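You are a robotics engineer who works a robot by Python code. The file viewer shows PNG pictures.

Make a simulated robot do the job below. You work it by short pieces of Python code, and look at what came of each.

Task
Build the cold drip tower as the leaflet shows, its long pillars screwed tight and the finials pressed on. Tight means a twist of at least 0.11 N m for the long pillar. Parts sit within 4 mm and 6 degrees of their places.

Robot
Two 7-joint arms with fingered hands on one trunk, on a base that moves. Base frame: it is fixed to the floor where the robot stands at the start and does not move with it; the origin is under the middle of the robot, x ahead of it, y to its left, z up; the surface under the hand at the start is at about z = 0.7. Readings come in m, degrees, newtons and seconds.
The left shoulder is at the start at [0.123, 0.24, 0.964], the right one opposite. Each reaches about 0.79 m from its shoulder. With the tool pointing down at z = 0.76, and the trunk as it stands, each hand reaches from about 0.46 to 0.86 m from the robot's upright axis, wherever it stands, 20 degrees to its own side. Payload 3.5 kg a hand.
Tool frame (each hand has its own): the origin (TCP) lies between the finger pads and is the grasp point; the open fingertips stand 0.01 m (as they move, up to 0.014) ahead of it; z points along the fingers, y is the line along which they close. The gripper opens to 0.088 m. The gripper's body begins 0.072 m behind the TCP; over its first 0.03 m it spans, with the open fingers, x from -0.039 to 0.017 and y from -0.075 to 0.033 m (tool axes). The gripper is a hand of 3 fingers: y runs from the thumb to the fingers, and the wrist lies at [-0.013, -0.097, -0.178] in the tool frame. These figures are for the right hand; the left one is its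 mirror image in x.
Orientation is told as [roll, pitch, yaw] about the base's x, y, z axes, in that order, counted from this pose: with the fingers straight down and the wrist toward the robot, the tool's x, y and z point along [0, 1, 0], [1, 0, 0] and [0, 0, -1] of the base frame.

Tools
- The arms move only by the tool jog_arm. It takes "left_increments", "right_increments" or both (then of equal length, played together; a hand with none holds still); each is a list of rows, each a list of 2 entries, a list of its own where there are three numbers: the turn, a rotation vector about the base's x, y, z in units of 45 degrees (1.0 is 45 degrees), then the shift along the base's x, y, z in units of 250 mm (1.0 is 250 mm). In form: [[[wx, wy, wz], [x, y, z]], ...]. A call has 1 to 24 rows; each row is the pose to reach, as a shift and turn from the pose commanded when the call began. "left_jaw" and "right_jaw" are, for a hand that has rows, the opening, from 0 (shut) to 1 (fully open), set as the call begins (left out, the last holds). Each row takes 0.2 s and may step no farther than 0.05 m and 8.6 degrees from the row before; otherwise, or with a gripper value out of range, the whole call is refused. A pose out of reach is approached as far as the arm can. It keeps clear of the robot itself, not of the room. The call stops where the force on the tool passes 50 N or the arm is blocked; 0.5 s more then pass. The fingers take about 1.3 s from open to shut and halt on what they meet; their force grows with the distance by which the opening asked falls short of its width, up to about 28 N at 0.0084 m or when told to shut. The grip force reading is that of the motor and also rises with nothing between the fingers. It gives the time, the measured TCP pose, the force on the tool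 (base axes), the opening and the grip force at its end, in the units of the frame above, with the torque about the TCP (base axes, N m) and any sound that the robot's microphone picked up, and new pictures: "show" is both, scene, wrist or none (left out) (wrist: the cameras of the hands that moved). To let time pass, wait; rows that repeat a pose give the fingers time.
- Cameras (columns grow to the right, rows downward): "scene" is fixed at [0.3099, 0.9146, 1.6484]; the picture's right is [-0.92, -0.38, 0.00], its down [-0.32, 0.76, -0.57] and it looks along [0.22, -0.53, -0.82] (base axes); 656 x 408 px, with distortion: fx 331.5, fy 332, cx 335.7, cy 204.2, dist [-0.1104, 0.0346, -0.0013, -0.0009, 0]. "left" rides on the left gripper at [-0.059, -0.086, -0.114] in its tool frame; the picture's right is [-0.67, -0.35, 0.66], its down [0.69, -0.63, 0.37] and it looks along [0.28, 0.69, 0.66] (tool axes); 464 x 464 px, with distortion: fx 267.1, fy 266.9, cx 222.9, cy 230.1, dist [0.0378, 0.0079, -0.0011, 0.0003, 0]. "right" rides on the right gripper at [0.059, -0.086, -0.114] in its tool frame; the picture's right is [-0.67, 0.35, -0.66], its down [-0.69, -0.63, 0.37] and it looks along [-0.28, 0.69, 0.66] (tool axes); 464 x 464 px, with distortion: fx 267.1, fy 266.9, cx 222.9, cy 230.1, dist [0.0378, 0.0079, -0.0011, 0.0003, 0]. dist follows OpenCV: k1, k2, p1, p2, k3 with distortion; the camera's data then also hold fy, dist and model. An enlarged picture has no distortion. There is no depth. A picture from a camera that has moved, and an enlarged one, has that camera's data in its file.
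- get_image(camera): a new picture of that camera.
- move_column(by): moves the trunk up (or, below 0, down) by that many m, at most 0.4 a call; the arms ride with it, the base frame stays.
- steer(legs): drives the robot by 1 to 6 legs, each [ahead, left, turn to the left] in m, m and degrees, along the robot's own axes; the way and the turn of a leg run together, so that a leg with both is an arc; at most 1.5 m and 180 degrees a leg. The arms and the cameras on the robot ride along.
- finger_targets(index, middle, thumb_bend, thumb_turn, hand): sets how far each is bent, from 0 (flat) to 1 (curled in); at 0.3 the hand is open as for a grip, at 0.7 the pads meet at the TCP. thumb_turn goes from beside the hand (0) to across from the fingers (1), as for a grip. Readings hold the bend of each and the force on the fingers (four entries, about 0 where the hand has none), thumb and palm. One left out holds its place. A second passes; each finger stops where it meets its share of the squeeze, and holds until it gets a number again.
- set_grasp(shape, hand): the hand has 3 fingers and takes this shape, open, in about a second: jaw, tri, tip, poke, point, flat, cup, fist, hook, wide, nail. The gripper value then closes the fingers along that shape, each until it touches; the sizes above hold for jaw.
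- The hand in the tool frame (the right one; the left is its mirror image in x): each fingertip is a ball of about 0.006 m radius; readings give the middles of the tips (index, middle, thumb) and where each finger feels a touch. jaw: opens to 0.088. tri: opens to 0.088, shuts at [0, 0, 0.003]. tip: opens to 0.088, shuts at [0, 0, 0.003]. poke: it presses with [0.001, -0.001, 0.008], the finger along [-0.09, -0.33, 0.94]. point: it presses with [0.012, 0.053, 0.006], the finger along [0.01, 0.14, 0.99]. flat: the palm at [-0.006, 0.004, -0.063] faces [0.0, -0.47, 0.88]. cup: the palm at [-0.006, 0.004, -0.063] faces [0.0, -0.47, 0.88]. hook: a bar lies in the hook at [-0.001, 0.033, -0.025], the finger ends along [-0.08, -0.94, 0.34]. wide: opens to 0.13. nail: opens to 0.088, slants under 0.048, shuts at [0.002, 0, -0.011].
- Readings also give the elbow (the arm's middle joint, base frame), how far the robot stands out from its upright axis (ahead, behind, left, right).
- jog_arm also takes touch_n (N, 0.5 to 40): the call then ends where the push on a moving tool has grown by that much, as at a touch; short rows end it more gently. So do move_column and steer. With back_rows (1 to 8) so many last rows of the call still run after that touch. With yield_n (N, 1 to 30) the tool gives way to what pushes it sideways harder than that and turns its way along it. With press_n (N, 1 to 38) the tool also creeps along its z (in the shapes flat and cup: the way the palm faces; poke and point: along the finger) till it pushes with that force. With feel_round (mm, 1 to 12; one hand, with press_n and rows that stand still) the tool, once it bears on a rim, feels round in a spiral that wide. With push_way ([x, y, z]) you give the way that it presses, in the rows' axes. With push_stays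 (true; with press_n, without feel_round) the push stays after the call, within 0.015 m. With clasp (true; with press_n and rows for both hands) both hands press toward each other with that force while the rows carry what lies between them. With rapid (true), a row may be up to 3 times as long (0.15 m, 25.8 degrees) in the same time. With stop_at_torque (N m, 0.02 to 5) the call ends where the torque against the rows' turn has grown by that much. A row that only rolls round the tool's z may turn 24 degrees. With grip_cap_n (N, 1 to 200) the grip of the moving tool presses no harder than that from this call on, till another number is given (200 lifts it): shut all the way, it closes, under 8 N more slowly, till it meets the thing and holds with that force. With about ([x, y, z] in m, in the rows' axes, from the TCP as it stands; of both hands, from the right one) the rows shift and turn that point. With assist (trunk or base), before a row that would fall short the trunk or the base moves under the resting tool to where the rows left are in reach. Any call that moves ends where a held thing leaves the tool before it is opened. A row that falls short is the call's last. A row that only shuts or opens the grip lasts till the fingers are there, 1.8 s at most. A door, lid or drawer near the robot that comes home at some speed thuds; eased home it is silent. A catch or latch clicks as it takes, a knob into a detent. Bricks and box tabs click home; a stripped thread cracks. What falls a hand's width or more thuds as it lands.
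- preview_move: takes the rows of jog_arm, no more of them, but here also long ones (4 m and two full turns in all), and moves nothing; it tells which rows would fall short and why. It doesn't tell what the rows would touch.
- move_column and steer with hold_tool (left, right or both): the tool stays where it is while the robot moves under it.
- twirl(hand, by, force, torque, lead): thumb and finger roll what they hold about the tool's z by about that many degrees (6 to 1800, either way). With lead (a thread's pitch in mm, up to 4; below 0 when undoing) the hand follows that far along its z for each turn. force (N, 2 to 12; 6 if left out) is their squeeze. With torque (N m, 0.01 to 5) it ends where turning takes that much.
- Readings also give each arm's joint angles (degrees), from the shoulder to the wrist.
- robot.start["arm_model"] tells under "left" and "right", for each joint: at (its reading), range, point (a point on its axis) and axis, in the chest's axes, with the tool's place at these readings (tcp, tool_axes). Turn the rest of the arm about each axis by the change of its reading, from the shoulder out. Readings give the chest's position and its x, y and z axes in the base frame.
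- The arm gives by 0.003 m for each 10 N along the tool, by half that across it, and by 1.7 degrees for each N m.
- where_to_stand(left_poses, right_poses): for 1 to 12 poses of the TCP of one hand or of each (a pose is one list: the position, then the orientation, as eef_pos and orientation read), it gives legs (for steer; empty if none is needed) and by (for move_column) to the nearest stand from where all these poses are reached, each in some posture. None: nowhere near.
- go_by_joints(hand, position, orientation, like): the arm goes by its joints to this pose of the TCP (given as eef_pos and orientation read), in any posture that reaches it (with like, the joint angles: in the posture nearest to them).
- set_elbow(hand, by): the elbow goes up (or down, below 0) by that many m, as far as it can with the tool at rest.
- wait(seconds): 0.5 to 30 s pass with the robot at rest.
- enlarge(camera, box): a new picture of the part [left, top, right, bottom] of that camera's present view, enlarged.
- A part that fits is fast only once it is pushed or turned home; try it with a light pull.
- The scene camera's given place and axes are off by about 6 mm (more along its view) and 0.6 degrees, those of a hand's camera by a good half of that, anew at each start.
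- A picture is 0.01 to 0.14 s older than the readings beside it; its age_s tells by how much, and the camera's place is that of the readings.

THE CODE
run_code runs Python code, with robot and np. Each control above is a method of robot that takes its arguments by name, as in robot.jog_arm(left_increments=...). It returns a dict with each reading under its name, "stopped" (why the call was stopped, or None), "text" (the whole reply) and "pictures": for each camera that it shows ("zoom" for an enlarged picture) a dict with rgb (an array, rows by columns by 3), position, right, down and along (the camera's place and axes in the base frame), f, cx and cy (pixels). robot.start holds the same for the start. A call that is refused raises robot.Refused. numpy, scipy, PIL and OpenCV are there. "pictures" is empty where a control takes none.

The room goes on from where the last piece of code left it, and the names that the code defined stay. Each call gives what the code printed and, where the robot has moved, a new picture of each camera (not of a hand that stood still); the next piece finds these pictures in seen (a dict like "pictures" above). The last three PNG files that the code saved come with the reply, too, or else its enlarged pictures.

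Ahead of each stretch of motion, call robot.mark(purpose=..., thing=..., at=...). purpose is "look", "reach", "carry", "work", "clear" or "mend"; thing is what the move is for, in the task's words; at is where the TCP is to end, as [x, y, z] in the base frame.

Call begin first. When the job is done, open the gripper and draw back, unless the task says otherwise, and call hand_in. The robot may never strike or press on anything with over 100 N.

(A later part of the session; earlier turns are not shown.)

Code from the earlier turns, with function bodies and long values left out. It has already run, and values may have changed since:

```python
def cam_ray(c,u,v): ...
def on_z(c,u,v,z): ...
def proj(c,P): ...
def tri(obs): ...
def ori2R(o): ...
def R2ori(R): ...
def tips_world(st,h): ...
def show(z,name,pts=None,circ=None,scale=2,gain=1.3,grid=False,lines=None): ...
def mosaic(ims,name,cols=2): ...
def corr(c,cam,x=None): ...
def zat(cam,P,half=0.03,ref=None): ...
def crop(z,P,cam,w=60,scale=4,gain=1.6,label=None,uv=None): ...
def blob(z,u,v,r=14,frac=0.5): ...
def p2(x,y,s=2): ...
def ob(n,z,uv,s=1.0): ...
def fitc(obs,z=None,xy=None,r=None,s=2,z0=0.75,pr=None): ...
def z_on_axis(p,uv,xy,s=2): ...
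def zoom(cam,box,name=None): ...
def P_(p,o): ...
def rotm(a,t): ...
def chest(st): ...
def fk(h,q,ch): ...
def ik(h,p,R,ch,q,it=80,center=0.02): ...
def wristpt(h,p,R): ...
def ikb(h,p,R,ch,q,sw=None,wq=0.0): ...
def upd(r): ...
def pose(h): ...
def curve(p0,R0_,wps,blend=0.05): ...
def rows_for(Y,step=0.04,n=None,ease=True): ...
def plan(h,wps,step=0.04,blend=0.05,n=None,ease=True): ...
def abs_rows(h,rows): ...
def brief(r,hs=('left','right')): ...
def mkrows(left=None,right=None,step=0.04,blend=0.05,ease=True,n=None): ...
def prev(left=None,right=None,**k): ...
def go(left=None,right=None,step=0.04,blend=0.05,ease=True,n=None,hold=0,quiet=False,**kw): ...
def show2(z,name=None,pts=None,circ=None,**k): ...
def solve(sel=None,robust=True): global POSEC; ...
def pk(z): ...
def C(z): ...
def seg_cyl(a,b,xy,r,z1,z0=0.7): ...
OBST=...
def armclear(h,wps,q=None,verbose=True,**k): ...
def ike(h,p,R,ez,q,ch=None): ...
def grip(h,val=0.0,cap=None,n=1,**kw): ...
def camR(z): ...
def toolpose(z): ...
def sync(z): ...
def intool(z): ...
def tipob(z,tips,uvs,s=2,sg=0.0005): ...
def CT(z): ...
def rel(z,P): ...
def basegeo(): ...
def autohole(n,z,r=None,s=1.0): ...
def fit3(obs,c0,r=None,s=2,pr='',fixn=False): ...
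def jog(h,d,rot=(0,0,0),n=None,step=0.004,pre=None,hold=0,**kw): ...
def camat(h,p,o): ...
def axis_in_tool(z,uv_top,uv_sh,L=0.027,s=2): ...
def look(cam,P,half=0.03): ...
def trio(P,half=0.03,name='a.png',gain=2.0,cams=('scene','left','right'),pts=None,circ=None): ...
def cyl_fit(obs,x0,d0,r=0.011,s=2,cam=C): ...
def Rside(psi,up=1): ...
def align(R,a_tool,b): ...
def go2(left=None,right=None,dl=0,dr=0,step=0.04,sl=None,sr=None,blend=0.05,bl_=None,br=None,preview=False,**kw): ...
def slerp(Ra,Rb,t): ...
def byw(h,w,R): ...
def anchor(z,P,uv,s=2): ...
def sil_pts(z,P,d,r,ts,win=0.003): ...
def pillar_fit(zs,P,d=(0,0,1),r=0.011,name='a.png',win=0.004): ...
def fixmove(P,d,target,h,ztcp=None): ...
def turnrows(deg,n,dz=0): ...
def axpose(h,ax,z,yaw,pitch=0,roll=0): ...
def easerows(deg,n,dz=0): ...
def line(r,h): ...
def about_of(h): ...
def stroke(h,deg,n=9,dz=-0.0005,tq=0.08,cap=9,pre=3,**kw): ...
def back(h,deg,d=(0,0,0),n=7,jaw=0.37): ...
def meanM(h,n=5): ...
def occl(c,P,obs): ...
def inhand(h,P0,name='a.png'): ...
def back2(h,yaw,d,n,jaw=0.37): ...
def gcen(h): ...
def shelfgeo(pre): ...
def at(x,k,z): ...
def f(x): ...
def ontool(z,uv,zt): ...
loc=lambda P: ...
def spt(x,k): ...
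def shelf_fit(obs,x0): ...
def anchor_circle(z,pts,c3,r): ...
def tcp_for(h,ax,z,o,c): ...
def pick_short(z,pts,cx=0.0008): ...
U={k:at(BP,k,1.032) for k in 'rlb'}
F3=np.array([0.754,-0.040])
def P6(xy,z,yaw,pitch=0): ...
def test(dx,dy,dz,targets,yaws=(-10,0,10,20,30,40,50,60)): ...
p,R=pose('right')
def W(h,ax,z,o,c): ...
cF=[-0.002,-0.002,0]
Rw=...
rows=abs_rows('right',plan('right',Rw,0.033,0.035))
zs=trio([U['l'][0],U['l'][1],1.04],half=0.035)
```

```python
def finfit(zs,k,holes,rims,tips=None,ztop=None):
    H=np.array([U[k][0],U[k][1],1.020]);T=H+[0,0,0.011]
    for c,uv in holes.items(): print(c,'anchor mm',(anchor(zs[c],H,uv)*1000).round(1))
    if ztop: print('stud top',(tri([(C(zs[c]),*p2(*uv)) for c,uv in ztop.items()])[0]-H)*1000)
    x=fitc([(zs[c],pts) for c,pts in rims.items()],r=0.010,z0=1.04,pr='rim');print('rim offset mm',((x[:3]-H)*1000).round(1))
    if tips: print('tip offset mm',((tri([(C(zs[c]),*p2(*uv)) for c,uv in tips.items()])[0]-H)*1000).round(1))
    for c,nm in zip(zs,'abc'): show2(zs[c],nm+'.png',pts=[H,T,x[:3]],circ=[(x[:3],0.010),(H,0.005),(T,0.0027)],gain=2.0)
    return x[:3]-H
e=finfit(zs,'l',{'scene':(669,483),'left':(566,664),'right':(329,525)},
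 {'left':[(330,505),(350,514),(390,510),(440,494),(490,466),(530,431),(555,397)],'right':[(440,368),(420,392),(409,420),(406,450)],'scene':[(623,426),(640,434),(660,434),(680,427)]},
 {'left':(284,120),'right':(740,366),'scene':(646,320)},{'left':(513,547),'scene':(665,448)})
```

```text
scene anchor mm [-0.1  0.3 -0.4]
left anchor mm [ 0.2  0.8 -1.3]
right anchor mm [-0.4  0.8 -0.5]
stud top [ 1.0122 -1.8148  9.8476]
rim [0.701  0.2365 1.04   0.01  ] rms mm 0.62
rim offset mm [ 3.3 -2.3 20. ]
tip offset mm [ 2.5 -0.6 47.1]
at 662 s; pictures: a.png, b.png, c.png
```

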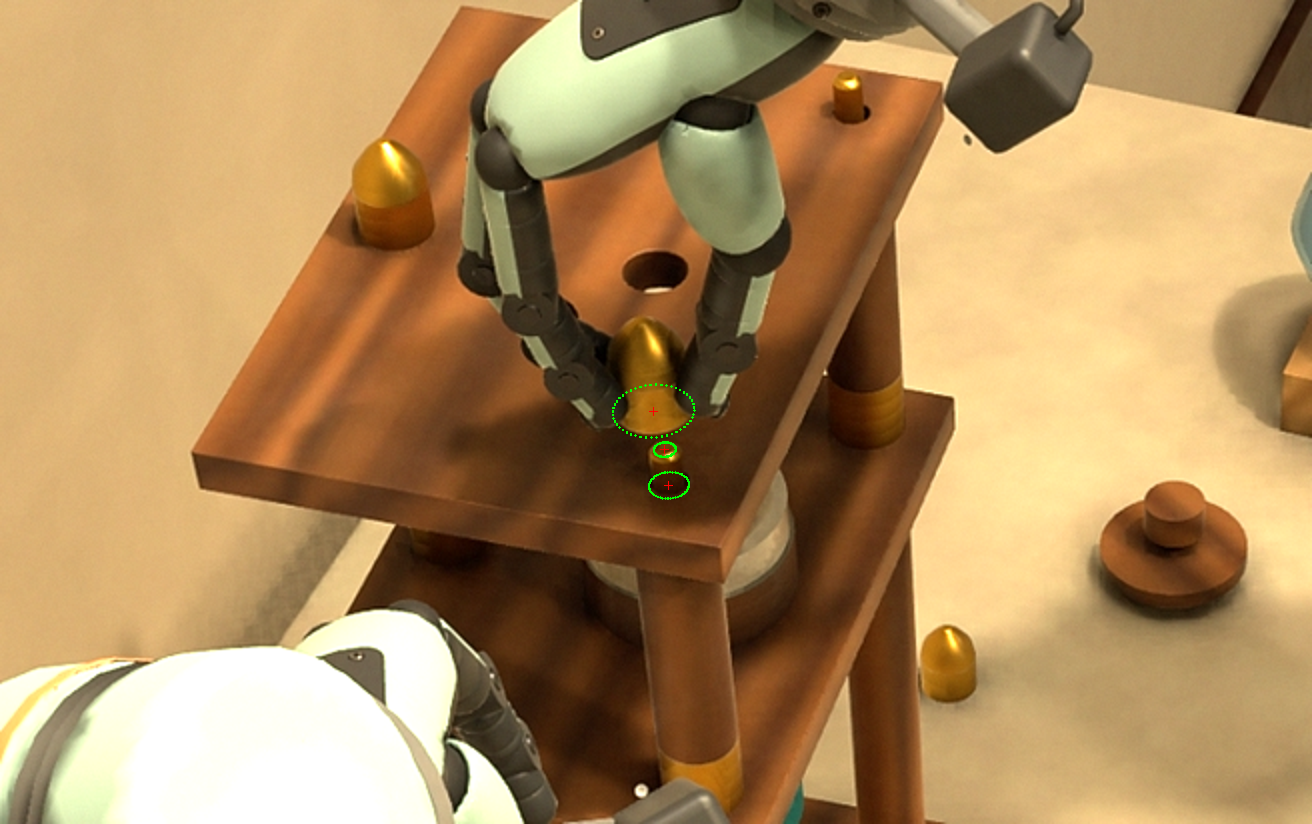

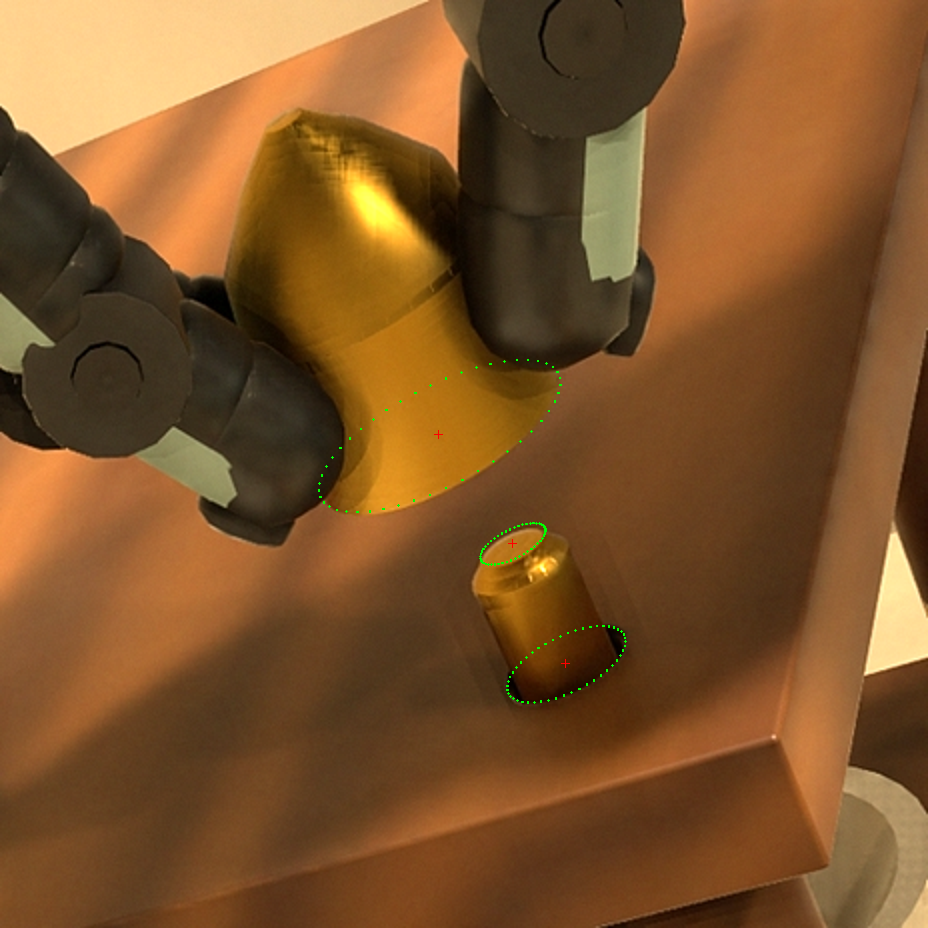

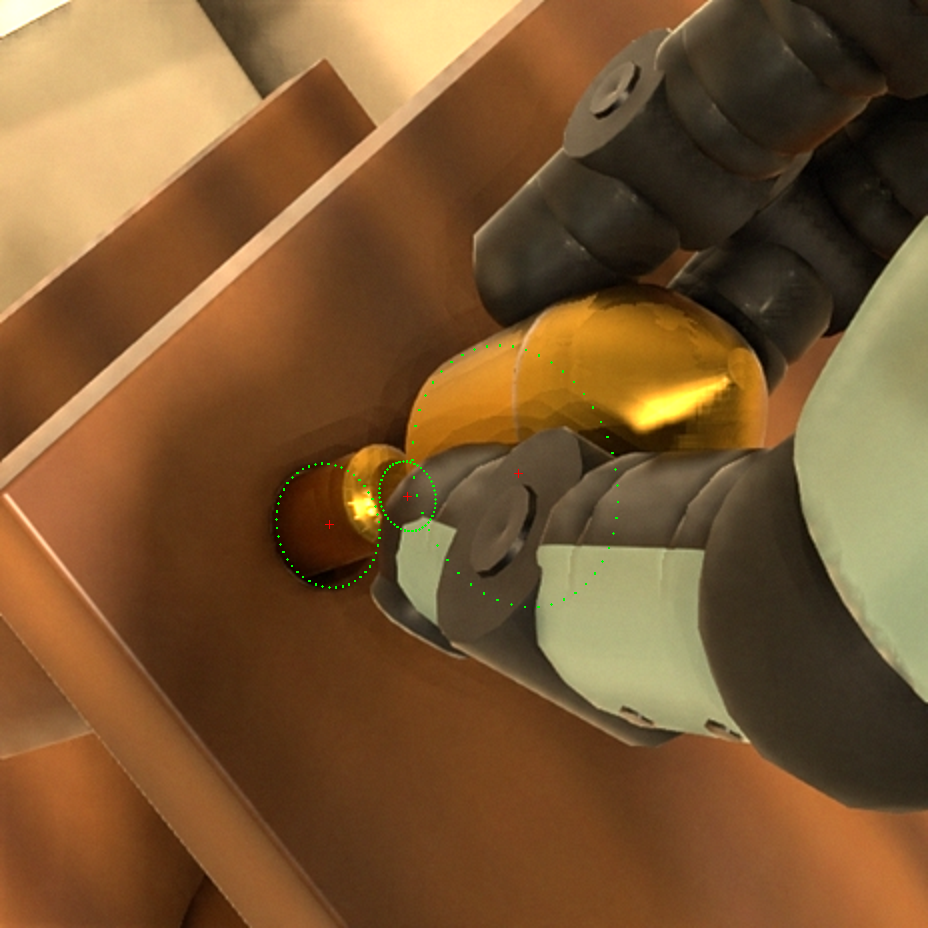

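```python
r=jog('right',[-0.0028,0.0022,-0.0215],step=0.002,pre=0.25,touch_n=3,hold=2)
zs=trio([U['l'][0],U['l'][1],1.035],half=0.035,cams=('left','right'))
```

```text
t 665.7 stopped: stopped in row 13 (right hand): the force on the tool changed by as much as was asked; the commanded pose now lies on the row's line, as far along as the tool got
  right [0.6963, 0.2425, 1.0326] [0.0, 0.0, 20.1] F [0.0, -0.1, 2.3] M [0.02, -0.06, 0.0] open 0.0104 gf 9.7
     q [137.2, 19.9, -96.0, 59.2, -100.7, 73.0, -149.2] elb [0.456, -0.0523, 1.2076] ff [5.7, 6.1, 0.1, 0.1, 8.8, 0.1]
  > right joints allow a turn about the tool's z of: [20.0, -20.0]
  > heard: snap
  > stopped in row 13 (right hand): the force on the tool changed by as much as was asked; the commanded pose now lies on the row's line, as far along as the tool got
at 666 s; pictures: scene, right, a.png, b.png
```

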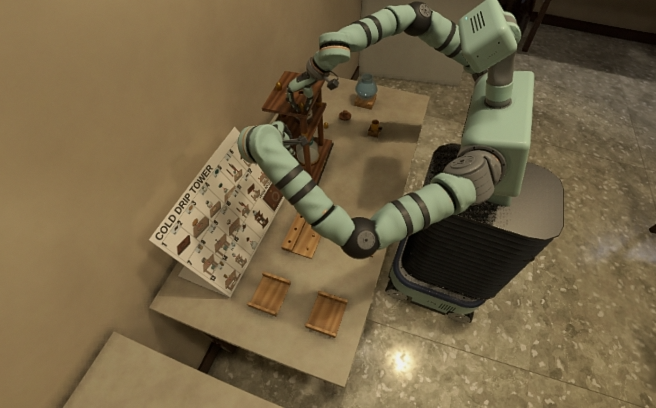

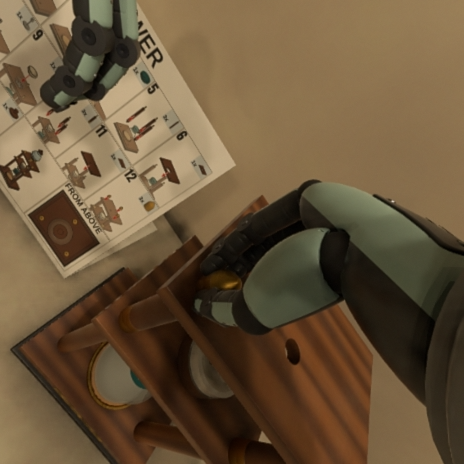

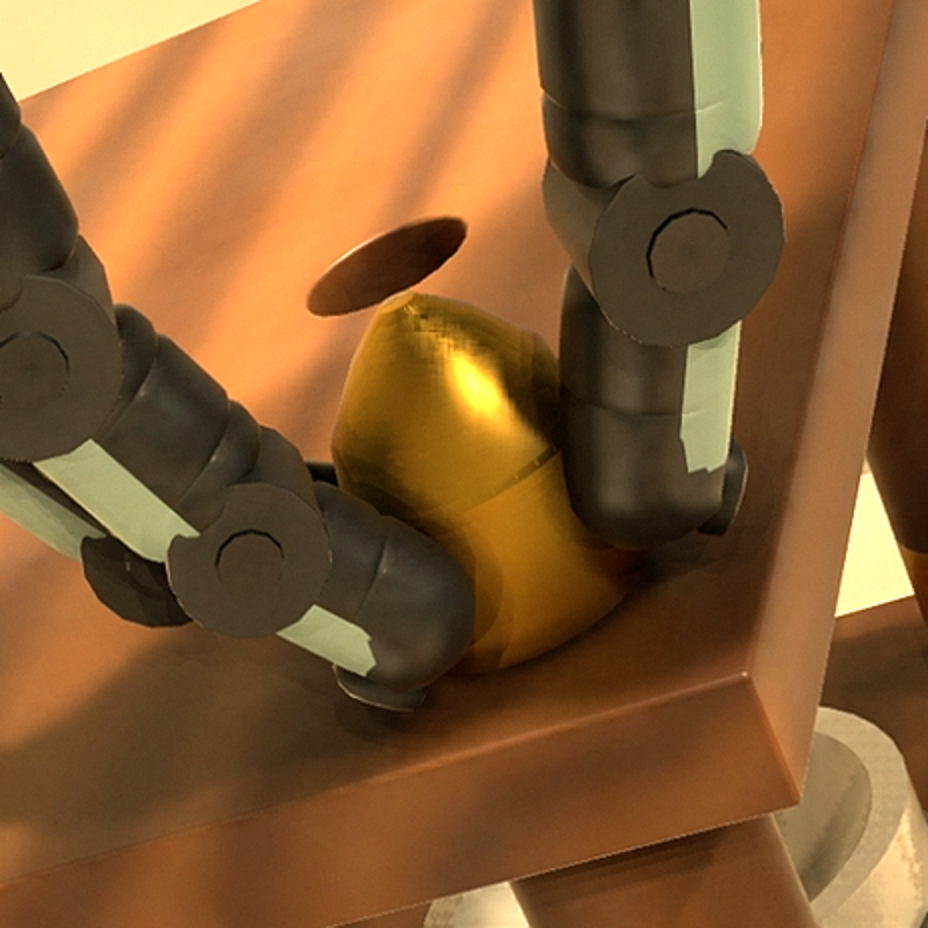

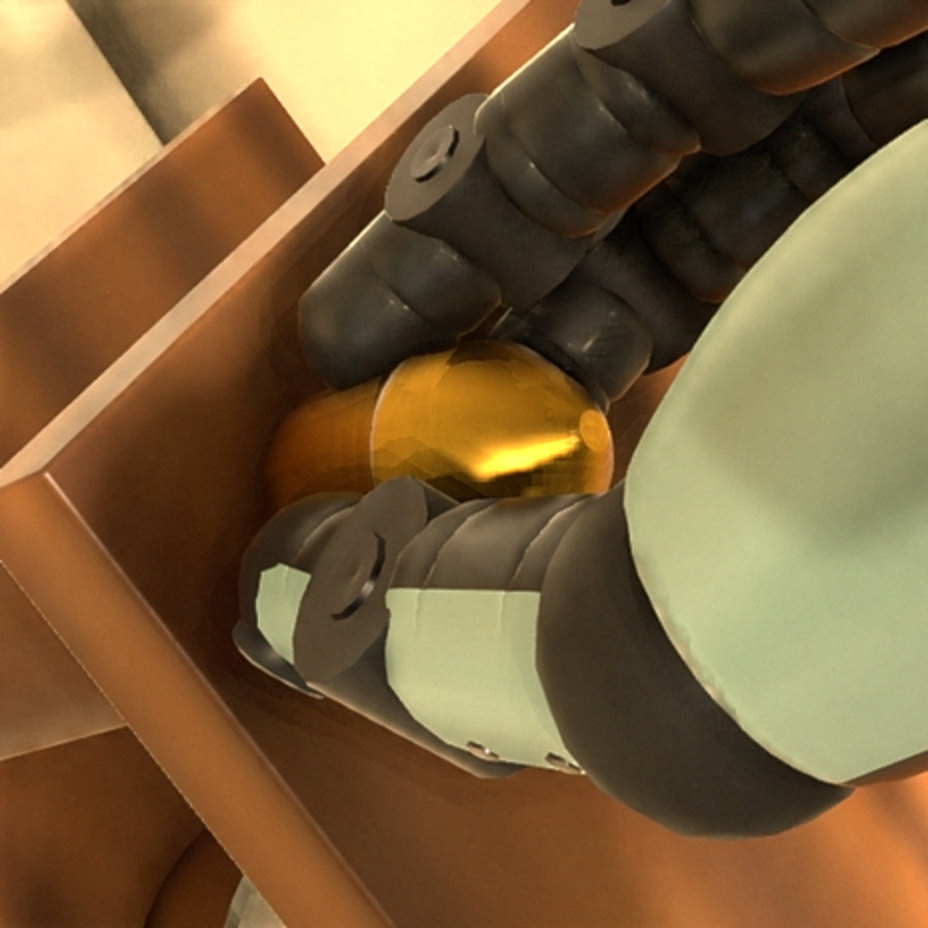

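```python
robot.mark(purpose='work',thing='finial',at=[0.6963,0.2425,1.032])
r=jog('right',[0,0,0],n=3,press_n=6)
r=jog('right',[0,0,0.003],n=3,hold=2)
print(r['text'][:900])
```

```text
t 666.4 stopped: None
  right [0.6963, 0.2427, 1.0322] [0.0, -0.1, 20.1] F [0.3, 0.2, 3.6] M [0.0, -0.01, 0.02] open 0.0105 gf 9.7
     q [137.1, 19.8, -96.0, 59.1, -100.8, 72.8, -149.2] elb [0.456, -0.0502, 1.2086] ff [5.3, 5.4, 0.1, 0.1, 8.7, 0.0]
  > right joints allow a turn about the tool's z of: [20.0, -20.0]
t 667.7 stopped: None
  right [0.6967, 0.2434, 1.0322] [0.0, 0.0, 20.1] F [0.2, -0.1, -0.2] M [0.04, -0.02, 0.05] open 0.011 gf 7.0
     q [137.3, 19.9, -96.0, 59.2, -100.7, 73.0, -149.2] elb [0.457, -0.049, 1.209] ff [5.5, 4.9, 0.0, 0.1, 6.0, 0.0]
  > right joints allow a turn about the tool's z of: [20.0, -20.0]
time: 667.7
left_eef_pos: [0.6596, 0.3847, 1.0307]
left_orientation: [-20.4, -10.1, -49.9]
left_wrist_force: [-0.9, 0.1, 1.8]
left_mean force: [-0.44, 0.15, -0.04]
left_moment: [-0.02, 0.04, 0.0]
left_opening: 0.0348
left_gripper_force: 0.0
left_shape: jaw
left_bend: [0.53, 0.53, 0.54, 1.0]
left_finger forces: [0.0, 0.0, 0.1, 0.0, 0.0, 0.0]
left_fingertips: [[-0.0049, 0.0241, 0.0041], [0.009, 0.0246, 0.0034], [-0.0006, -0.0251, 0.0034]]
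left_joint angles: [70.5, 68.9, -15.0, 79.5, 146.4, -107.1, 18.2]
left_elbow: [0.3904, 0.5714, 1.0244]
right_eef_pos: [0.6967, 0.2434, 1.0322]
right_orientation: [0.0, 0.0, 20.1]
right_wrist_force: [0.2, -0.1, -0.2]
right_mean force: [-0.14, 0.44, 0.11]
right_moment: [0.04, -0.02, 0.05]
right_opening: 0.011
right_gripper_force: 7.0
right_shape: jaw
right_bend: [0.68, 0.65, 0.64, 1.0]
right_finger forces: [5.5, 4.9, 0.0, 0.1, 6.0, 0.0]
right_fingertips: [[
at 668 s; pictures: scene
```

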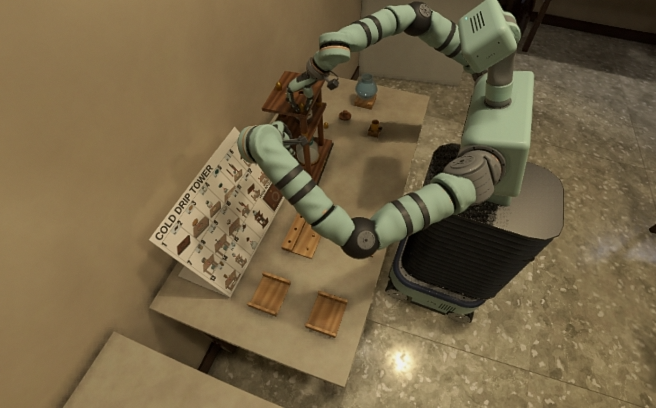

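```python
r=jog('right',[0,0,0.002],n=2,hold=2);print(r['right_mean force'])
z=zat('left',[U['l'][0],U['l'][1],1.035],0.035);show2(z,'a.png',gain=2.0)
```

```text
t 668.6 stopped: None
  right [0.6969, 0.243, 1.0347] [0.0, 0.0, 20.1] F [-0.2, 0.2, -1.9] M [0.02, -0.01, -0.01] open 0.0115 gf 6.7
     q [137.4, 19.9, -96.0, 59.1, -100.6, 73.1, -149.4] elb [0.4572, -0.0506, 1.2087] ff [5.5, 4.7, 0.0, 0.0, 6.0, 0.0]
  > right joints allow a turn about the tool's z of: [20.0, -10.0]
[-0.19, 0.39, -1.3]
at 669 s; pictures: scene, a.png
```

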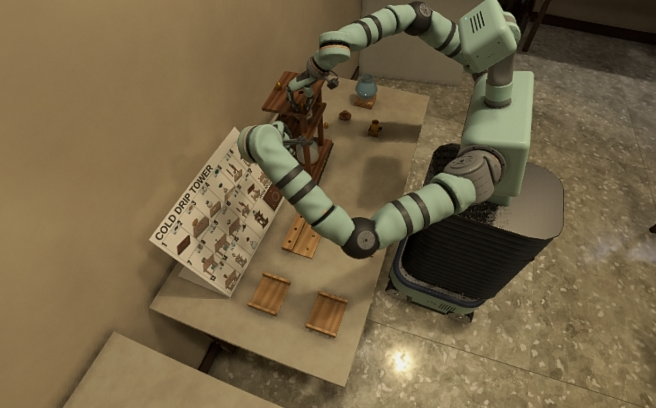

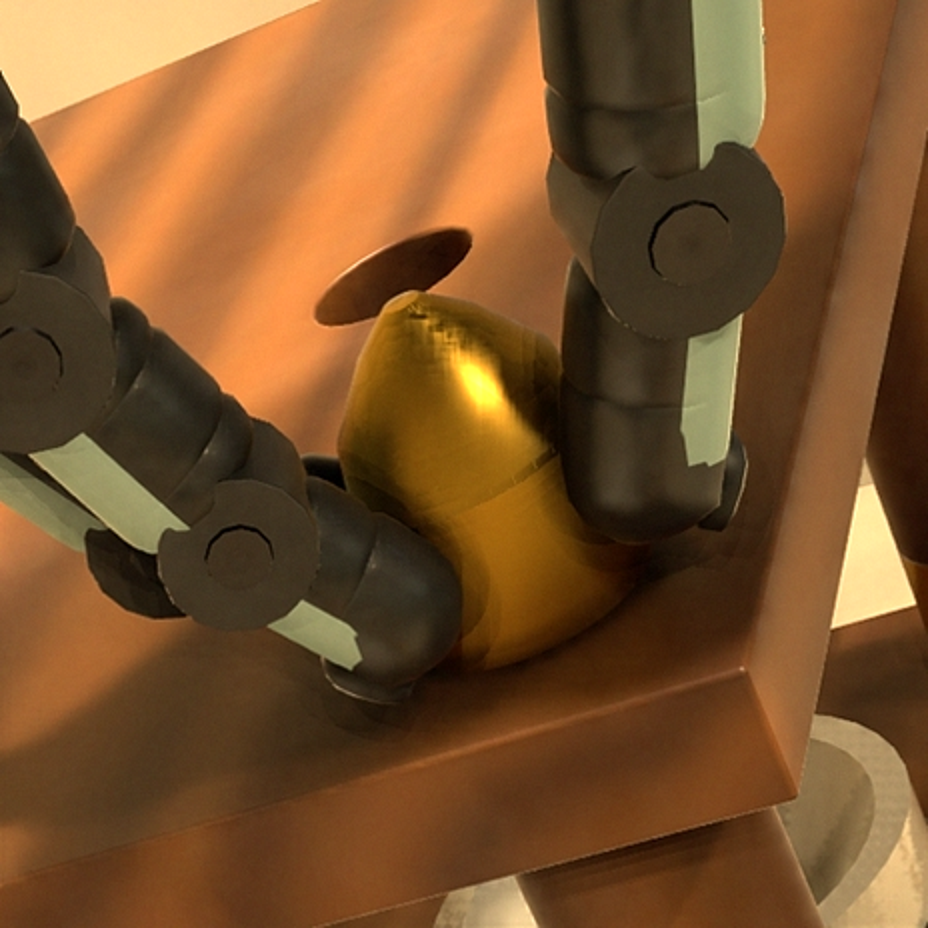

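```python
OBST['fin_l']=(U['l'][:2],0.011,1.047)
robot.mark(purpose='clear',thing='finial',at=[0.6969,0.243,1.078])
r=jog('right',[0,0,-0.002],n=1,right_jaw=0.034/0.088)
print(r['right_opening'])
p,R=pose('right')
Rw=[([p[0],p[1],1.078],[0,0,20]),([0.705,0.04,1.078],[0,0,18]),([0.73,-0.04,1.03],[0,0,18]),W('right',F3,0.85,[0,0,20],cF),W('right',F3,0.748,[0,0,20],cF)]
armclear('right',Rw);r=go2(right=Rw,sr=0.04,br=0.03,preview=True)
rows=abs_rows('right',plan('right',Rw,0.04,0.03));print(np.array([a for a,b in rows]).round(3))
```

```text
t 669.3 stopped: None
  right [0.6967, 0.2444, 1.034] [0.0, 0.0, 20.1] F [-0.5, 0.2, -0.2] M [0.0, -0.02, -0.03] open 0.0135 gf 0.0
     q [137.3, 19.9, -96.0, 59.1, -100.7, 73.0, -149.3] elb [0.4568, -0.0503, 1.2086] ff [0.4, 0.2, 0.1, 0.1, 0.3, 0.1]
  > right joints allow a turn about the tool's z of: [20.0, -20.0]
0.0135
right end q [ 100.   50. -103.   81. -124.   37. -136.] elbow [ 0.482 -0.255  1.06 ] err 0.0 close: {}
18 every row is in reach
right fingertips at the last pose, as now bent (base frame): [[0.77, -0.027, 0.743], [0.776, -0.04, 0.744], [0.736, -0.045, 0.744]]
[[ 0.697  0.244  1.054]
 [ 0.698  0.223  1.078]
 [ 0.699  0.186  1.078]
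 [ 0.701  0.149  1.078]
 [ 0.702  0.112  1.078]
 [ 0.704  0.075  1.078]
 [ 0.707  0.039  1.074]
 [ 0.715  0.006  1.058]
 [ 0.725 -0.024  1.039]
 [ 0.733 -0.039  1.007]
 [ 0.738 -0.039  0.971]
 [ 0.743 -0.039  0.934]
 [ 0.749 -0.038  0.897]
 [ 0.753 -0.038  0.861]
 [ 0.755 -0.037  0.824]
 [ 0.755 -0.037  0.787]
 [ 0.755 -0.037  0.761]
 [ 0.755 -0.037  0.748]]
at 670 s; pictures: scene, right
```

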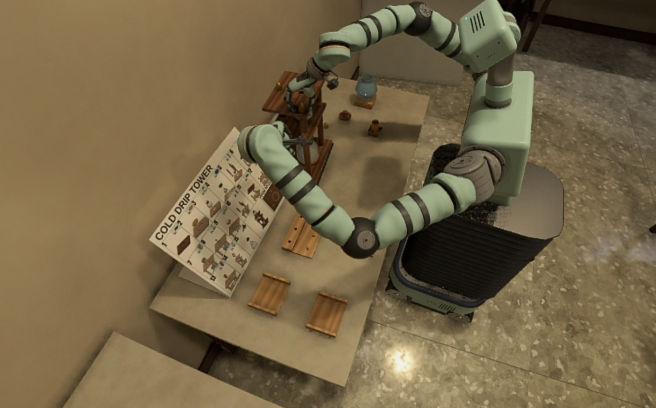

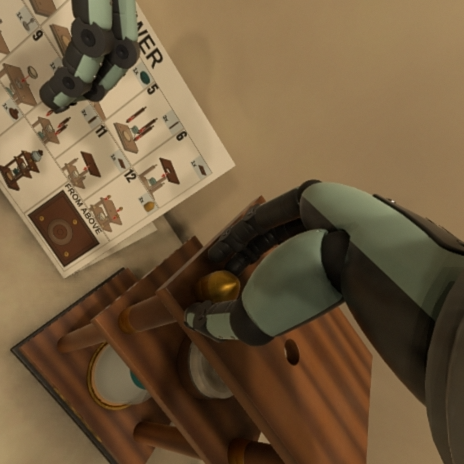

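```python
robot.mark(purpose='reach',thing='finial',at=[0.755,-0.037,0.713])
r=go2(right=Rw,sr=0.04,br=0.03)
zs=trio([F3[0],F3[1],0.72],half=0.04,cams=('right',),circ=[([F3[0],F3[1],0.70],0.01)])
```

```text
t 674.3 stopped: None
  right [0.7562, -0.0371, 0.7466] [0.0, 0.1, 19.6] F [0.0, 0.3, 0.1] M [-0.01, -0.03, -0.01] open 0.0318 gf 0.1
     q [100.7, 51.1, -103.0, 82.8, -124.8, 37.9, -134.9] elb [0.4806, -0.258, 1.0653] ff [0.0, 0.0, 0.1, 0.0, 0.0, 0.0]
  > right joints allow a turn about the tool's z of: [110.0, -10.0]
at 674 s; pictures: scene, right, a.png
```

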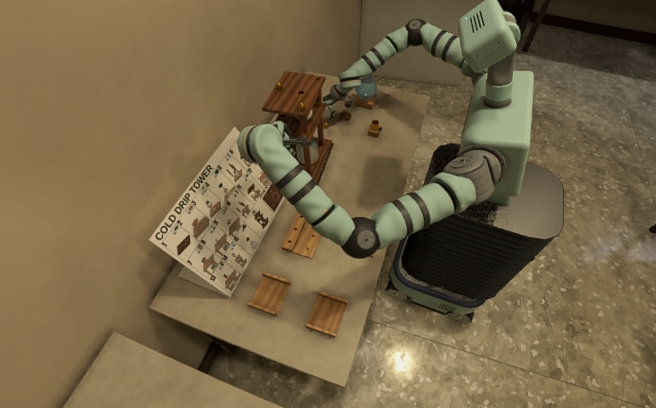

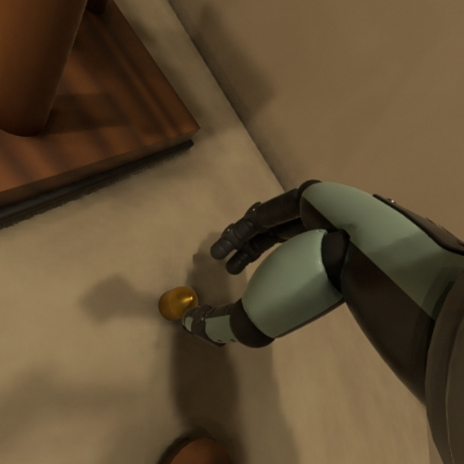

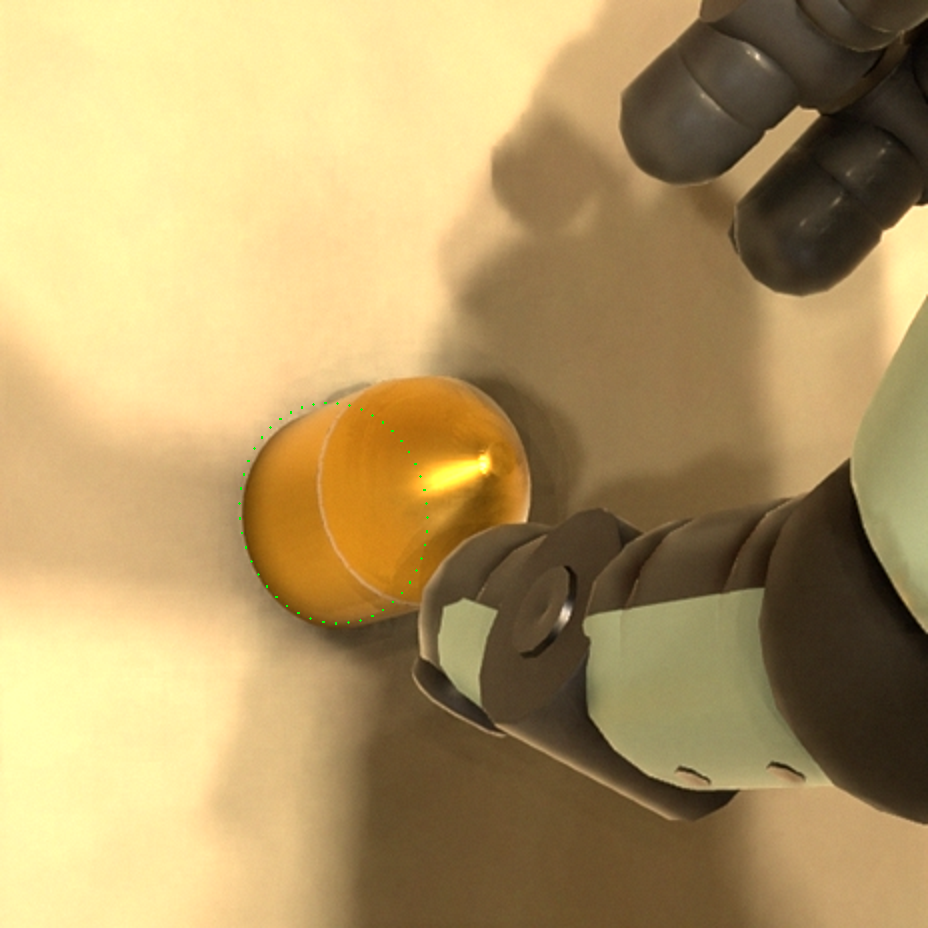

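```python
x=fitc([(zs['right'],[(290,422),(260,452),(243,505),(249,555),(277,601),(312,622),(342,626)])],z=0.70,r=0.010,pr='bottom')
t=rel(zs['right'],x);print(t)
p,R=pose('right');d=R@np.array([t[0]+0.002,t[1]+0.0005,0]);print(d)
r=jog('right',[d[0],d[1],-(t[2]-0.0120)],step=0.009,pre=0.3)
r=grip('right',0.0,cap=10);c=gcen('right')
z=zat('right',[F3[0],F3[1],0.713],0.03);show2(z,'a.png',gain=2.0)
p,R=pose('right')
cF=[-0.002,-0.001,0]
Rw=[([p[0],p[1]-0.003,0.80],[0,0,20]),([0.73,-0.04,0.99],[0,0,16]),([0.722,-0.02,1.074],[0,0,14]),W('right',U['r'],1.074,[0,0,14],cF),W('right',U['r'],1.051,[0,0,14],cF)]
armclear('right',Rw);r=go2(right=Rw,sr=0.033,br=0.03,preview=True)
rows=abs_rows('right',plan('right',Rw,0.033,0.03));print(np.array([a for a,b in rows]).round(3))
```

```text
bottom [ 0.754  -0.0406  0.7     0.01  ] rms mm 0.13
[-0.0023 -0.0032  0.0462]
[-0.0024 -0.0012  0.    ]
t 675.5 stopped: None
  right [0.7526, -0.0385, 0.7122] [0.1, 0.1, 19.6] F [-0.5, -0.9, 0.5] M [0.0, 0.0, -0.01] open 0.0318 gf 0.0
     q [96.6, 49.1, -102.8, 80.3, -128.8, 35.5, -131.8] elb [0.4801, -0.2534, 1.0411] ff [0.1, 0.1, 0.1, 0.1, 0.1, 0.0]
  > right joints allow a turn about the tool's z of: [110.0, -10.0]
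t 676.8 stopped: None
  right [0.7527, -0.0384, 0.7125] [0.0, 0.1, 19.6] F [-0.3, 0.1, 0.4] M [0.01, 0.02, -0.01] open 0.0106 gf 8.4
     q [96.6, 49.1, -102.8, 80.3, -128.9, 35.5, -131.8] elb [0.4801, -0.2534, 1.0411] ff [4.0, 1.5, 0.1, 0.0, 4.9, 0.0]
  > right joints allow a turn about the tool's z of: [110.0, -10.0]
   tips [[0.0053, 0.0099, 0.0036], [-0.009, 0.0106, 0.0035], [0.0001, -0.0155, 0.0038]]
grip centre mm [-2.4 -1.7] thumb x 0.1 r 14.0
right end q [ 136.   45.  -97.   79. -104.   73. -149.] elbow [ 0.455 -0.179  1.224] err 0.0 close: {}
17 every row is in reach
right fingertips at the last pose, as now bent (base frame): [[0.727, 0.092, 1.048], [0.731, 0.079, 1.048], [0.704, 0.081, 1.048]]
[[ 0.753 -0.039  0.729]
 [ 0.753 -0.04   0.76 ]
 [ 0.752 -0.041  0.791]
 [ 0.75  -0.041  0.822]
 [ 0.746 -0.041  0.853]
 [ 0.743 -0.041  0.883]
 [ 0.739 -0.041  0.914]
 [ 0.735 -0.04   0.945]
 [ 0.732 -0.04   0.975]
 [ 0.729 -0.036  1.006]
 [ 0.726 -0.029  1.036]
 [ 0.723 -0.017  1.064]
 [ 0.721  0.011  1.074]
 [ 0.72   0.041  1.074]
 [ 0.719  0.072  1.074]
 [ 0.718  0.086  1.062]
 [ 0.718  0.086  1.051]]
at 677 s; pictures: scene, right, a.png
```

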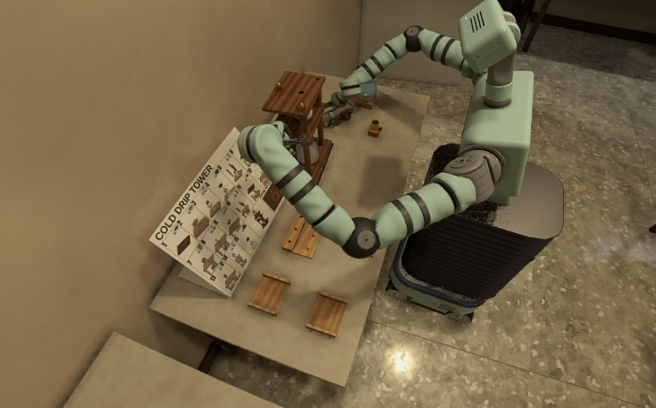

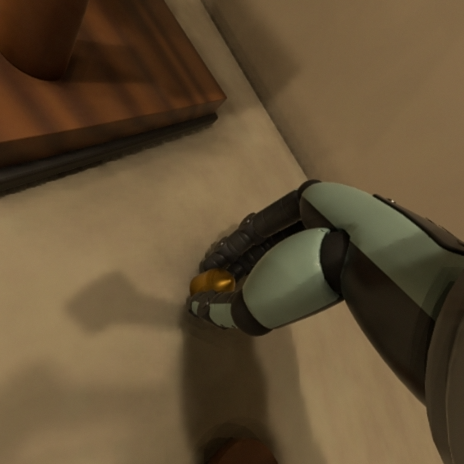

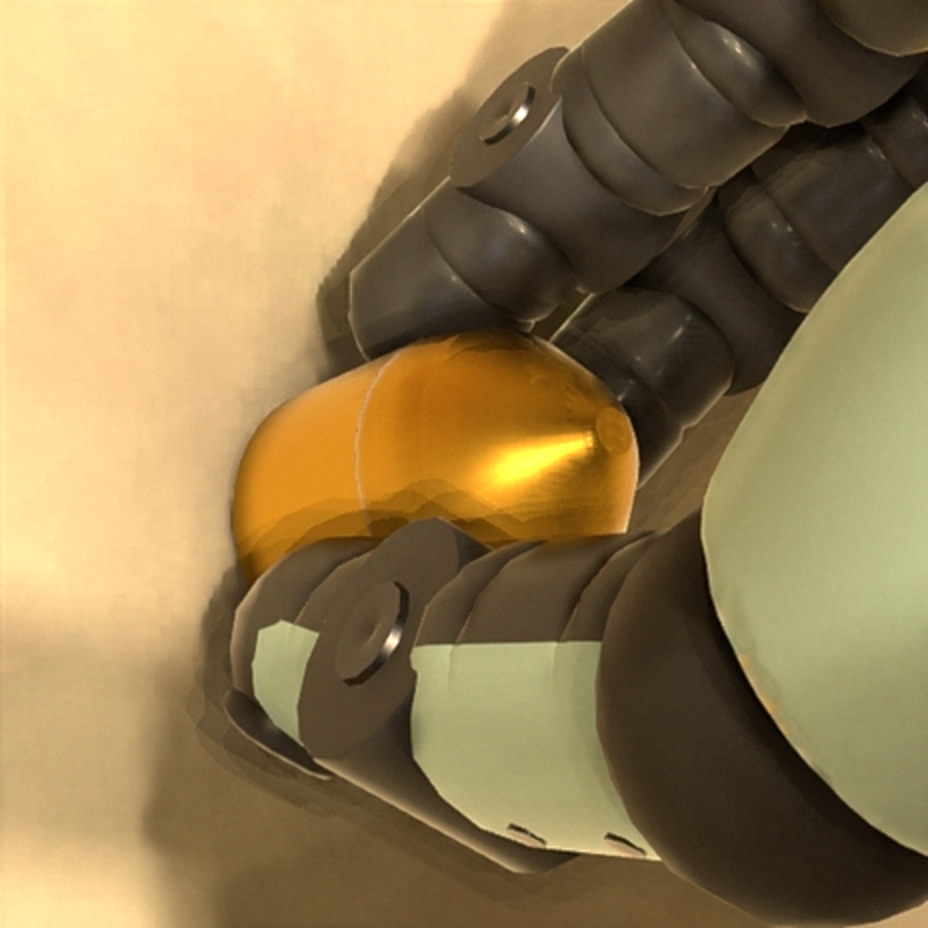

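```python
robot.mark(purpose='carry',thing='finial',at=[0.718,0.086,1.033])
r=go2(right=Rw,sr=0.033,br=0.03)
zs=trio([U['r'][0],U['r'][1],1.04],half=0.035)
```

```text
t 680.6 stopped: None
  right [0.7202, 0.0872, 1.0534] [0.0, -0.1, 14.4] F [-0.9, -0.1, -0.7] M [-0.02, -0.01, -0.02] open 0.0106 gf 9.2
     q [138.0, 45.6, -98.8, 80.2, -102.6, 72.9, -149.0] elb [0.4515, -0.1818, 1.2301] ff [6.9, 4.1, 0.0, 0.0, 9.8, 0.1]
  > right joints allow a turn about the tool's z of: [70.0, -10.0]
at 681 s; pictures: scene, right, a.png, b.png, c.png
```

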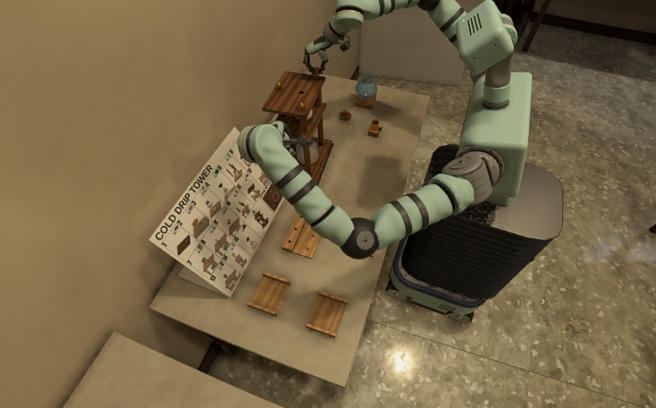

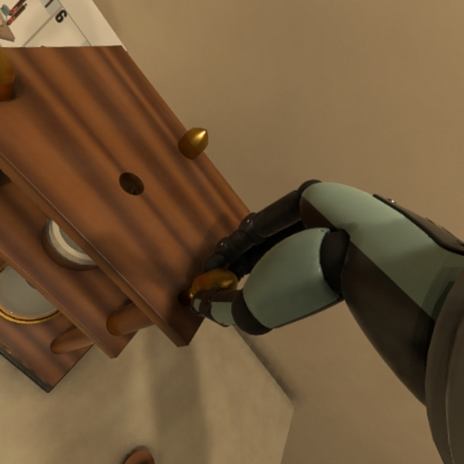

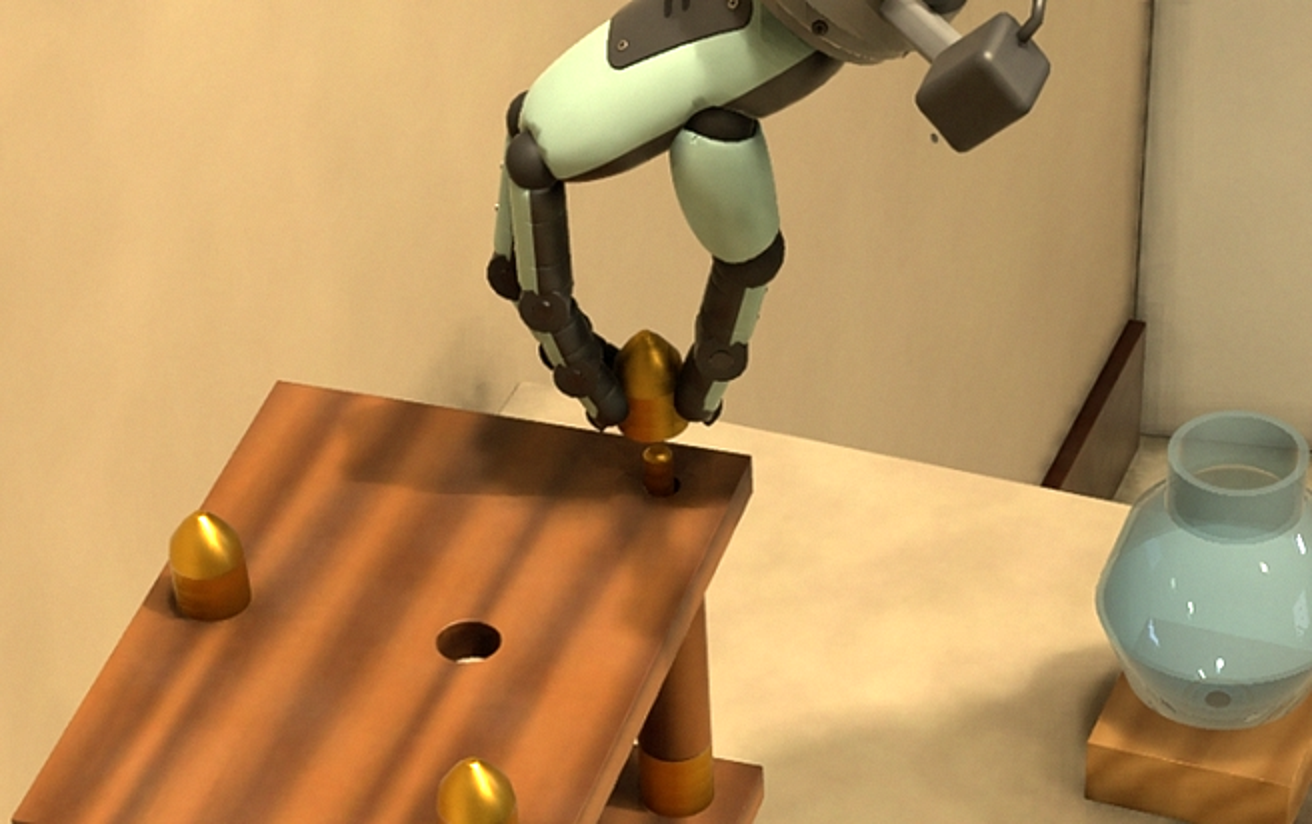

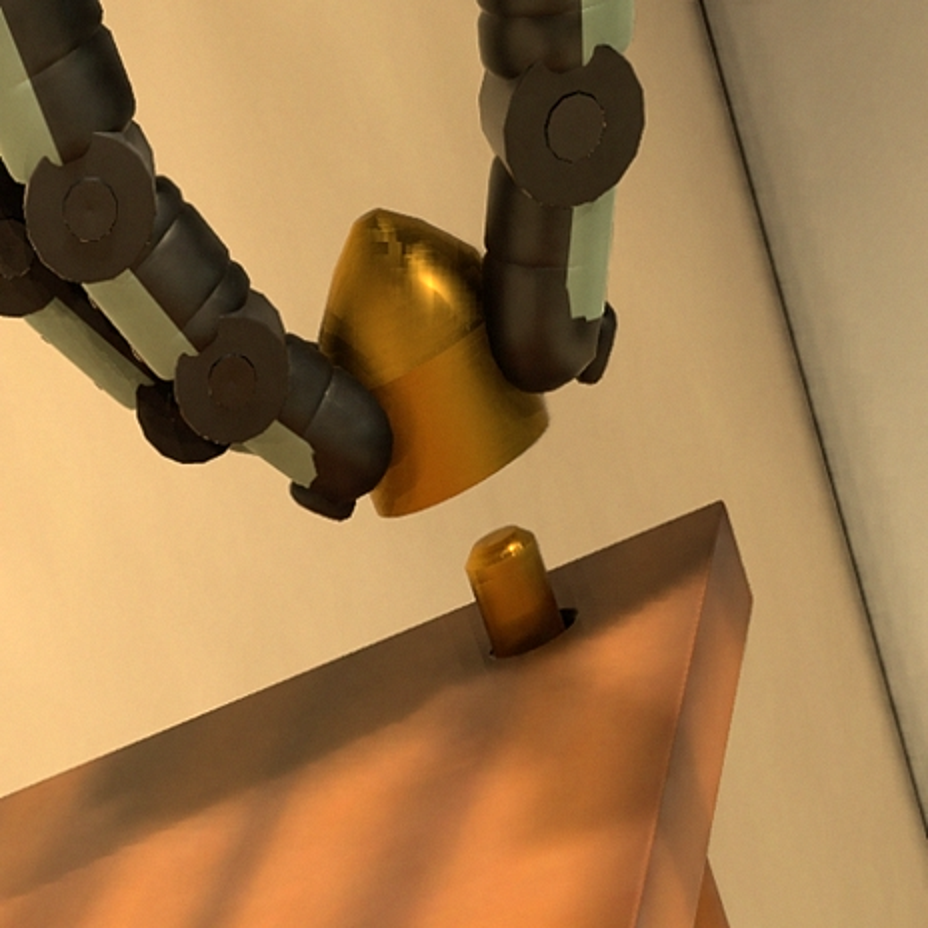

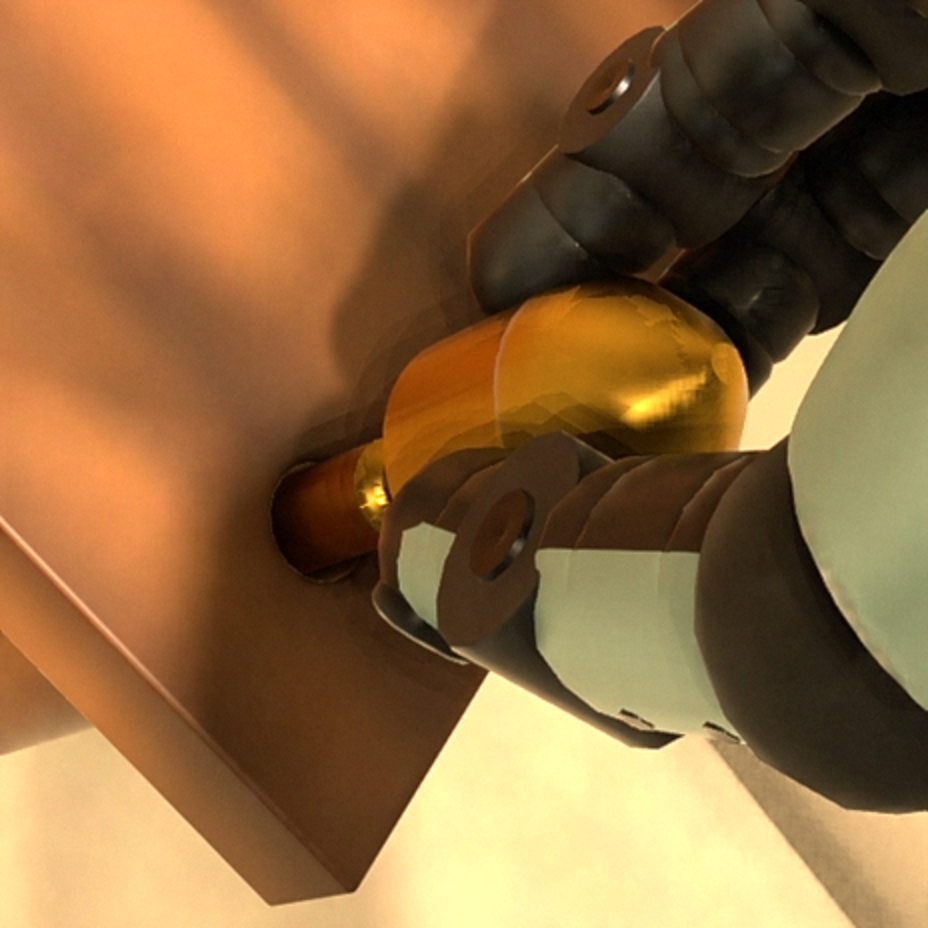

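```python
e=finfit(zs,'r',{'scene':(662,486),'left':(533,633),'right':(324,521)},
 {'left':[(380,514),(395,517),(430,507),(470,488),(510,462),(540,438),(549,422)],'right':[(418,354),(398,378),(387,410),(384,450),(390,492)],'scene':[(622,433),(636,441),(655,443),(675,437),(687,424)]},
 {'left':(368,216),'right':(725,362),'scene':(646,332)},{'left':(498,536),'scene':(657,451)})
```

```text
scene anchor mm [ 0.2  0.7 -0.7]
left anchor mm [ 1.2  0.6 -0.5]
right anchor mm [-0.5  0.3 -0.5]
stud top [ 1.0811 -1.882  10.4065]
rim [0.7203 0.0821 1.0386 0.01  ] rms mm 0.64
rim offset mm [ 2.5 -1.8 18.6]
tip offset mm [ 2.5 -0.8 45.4]
at 681 s; pictures: a.png, b.png, c.png
```

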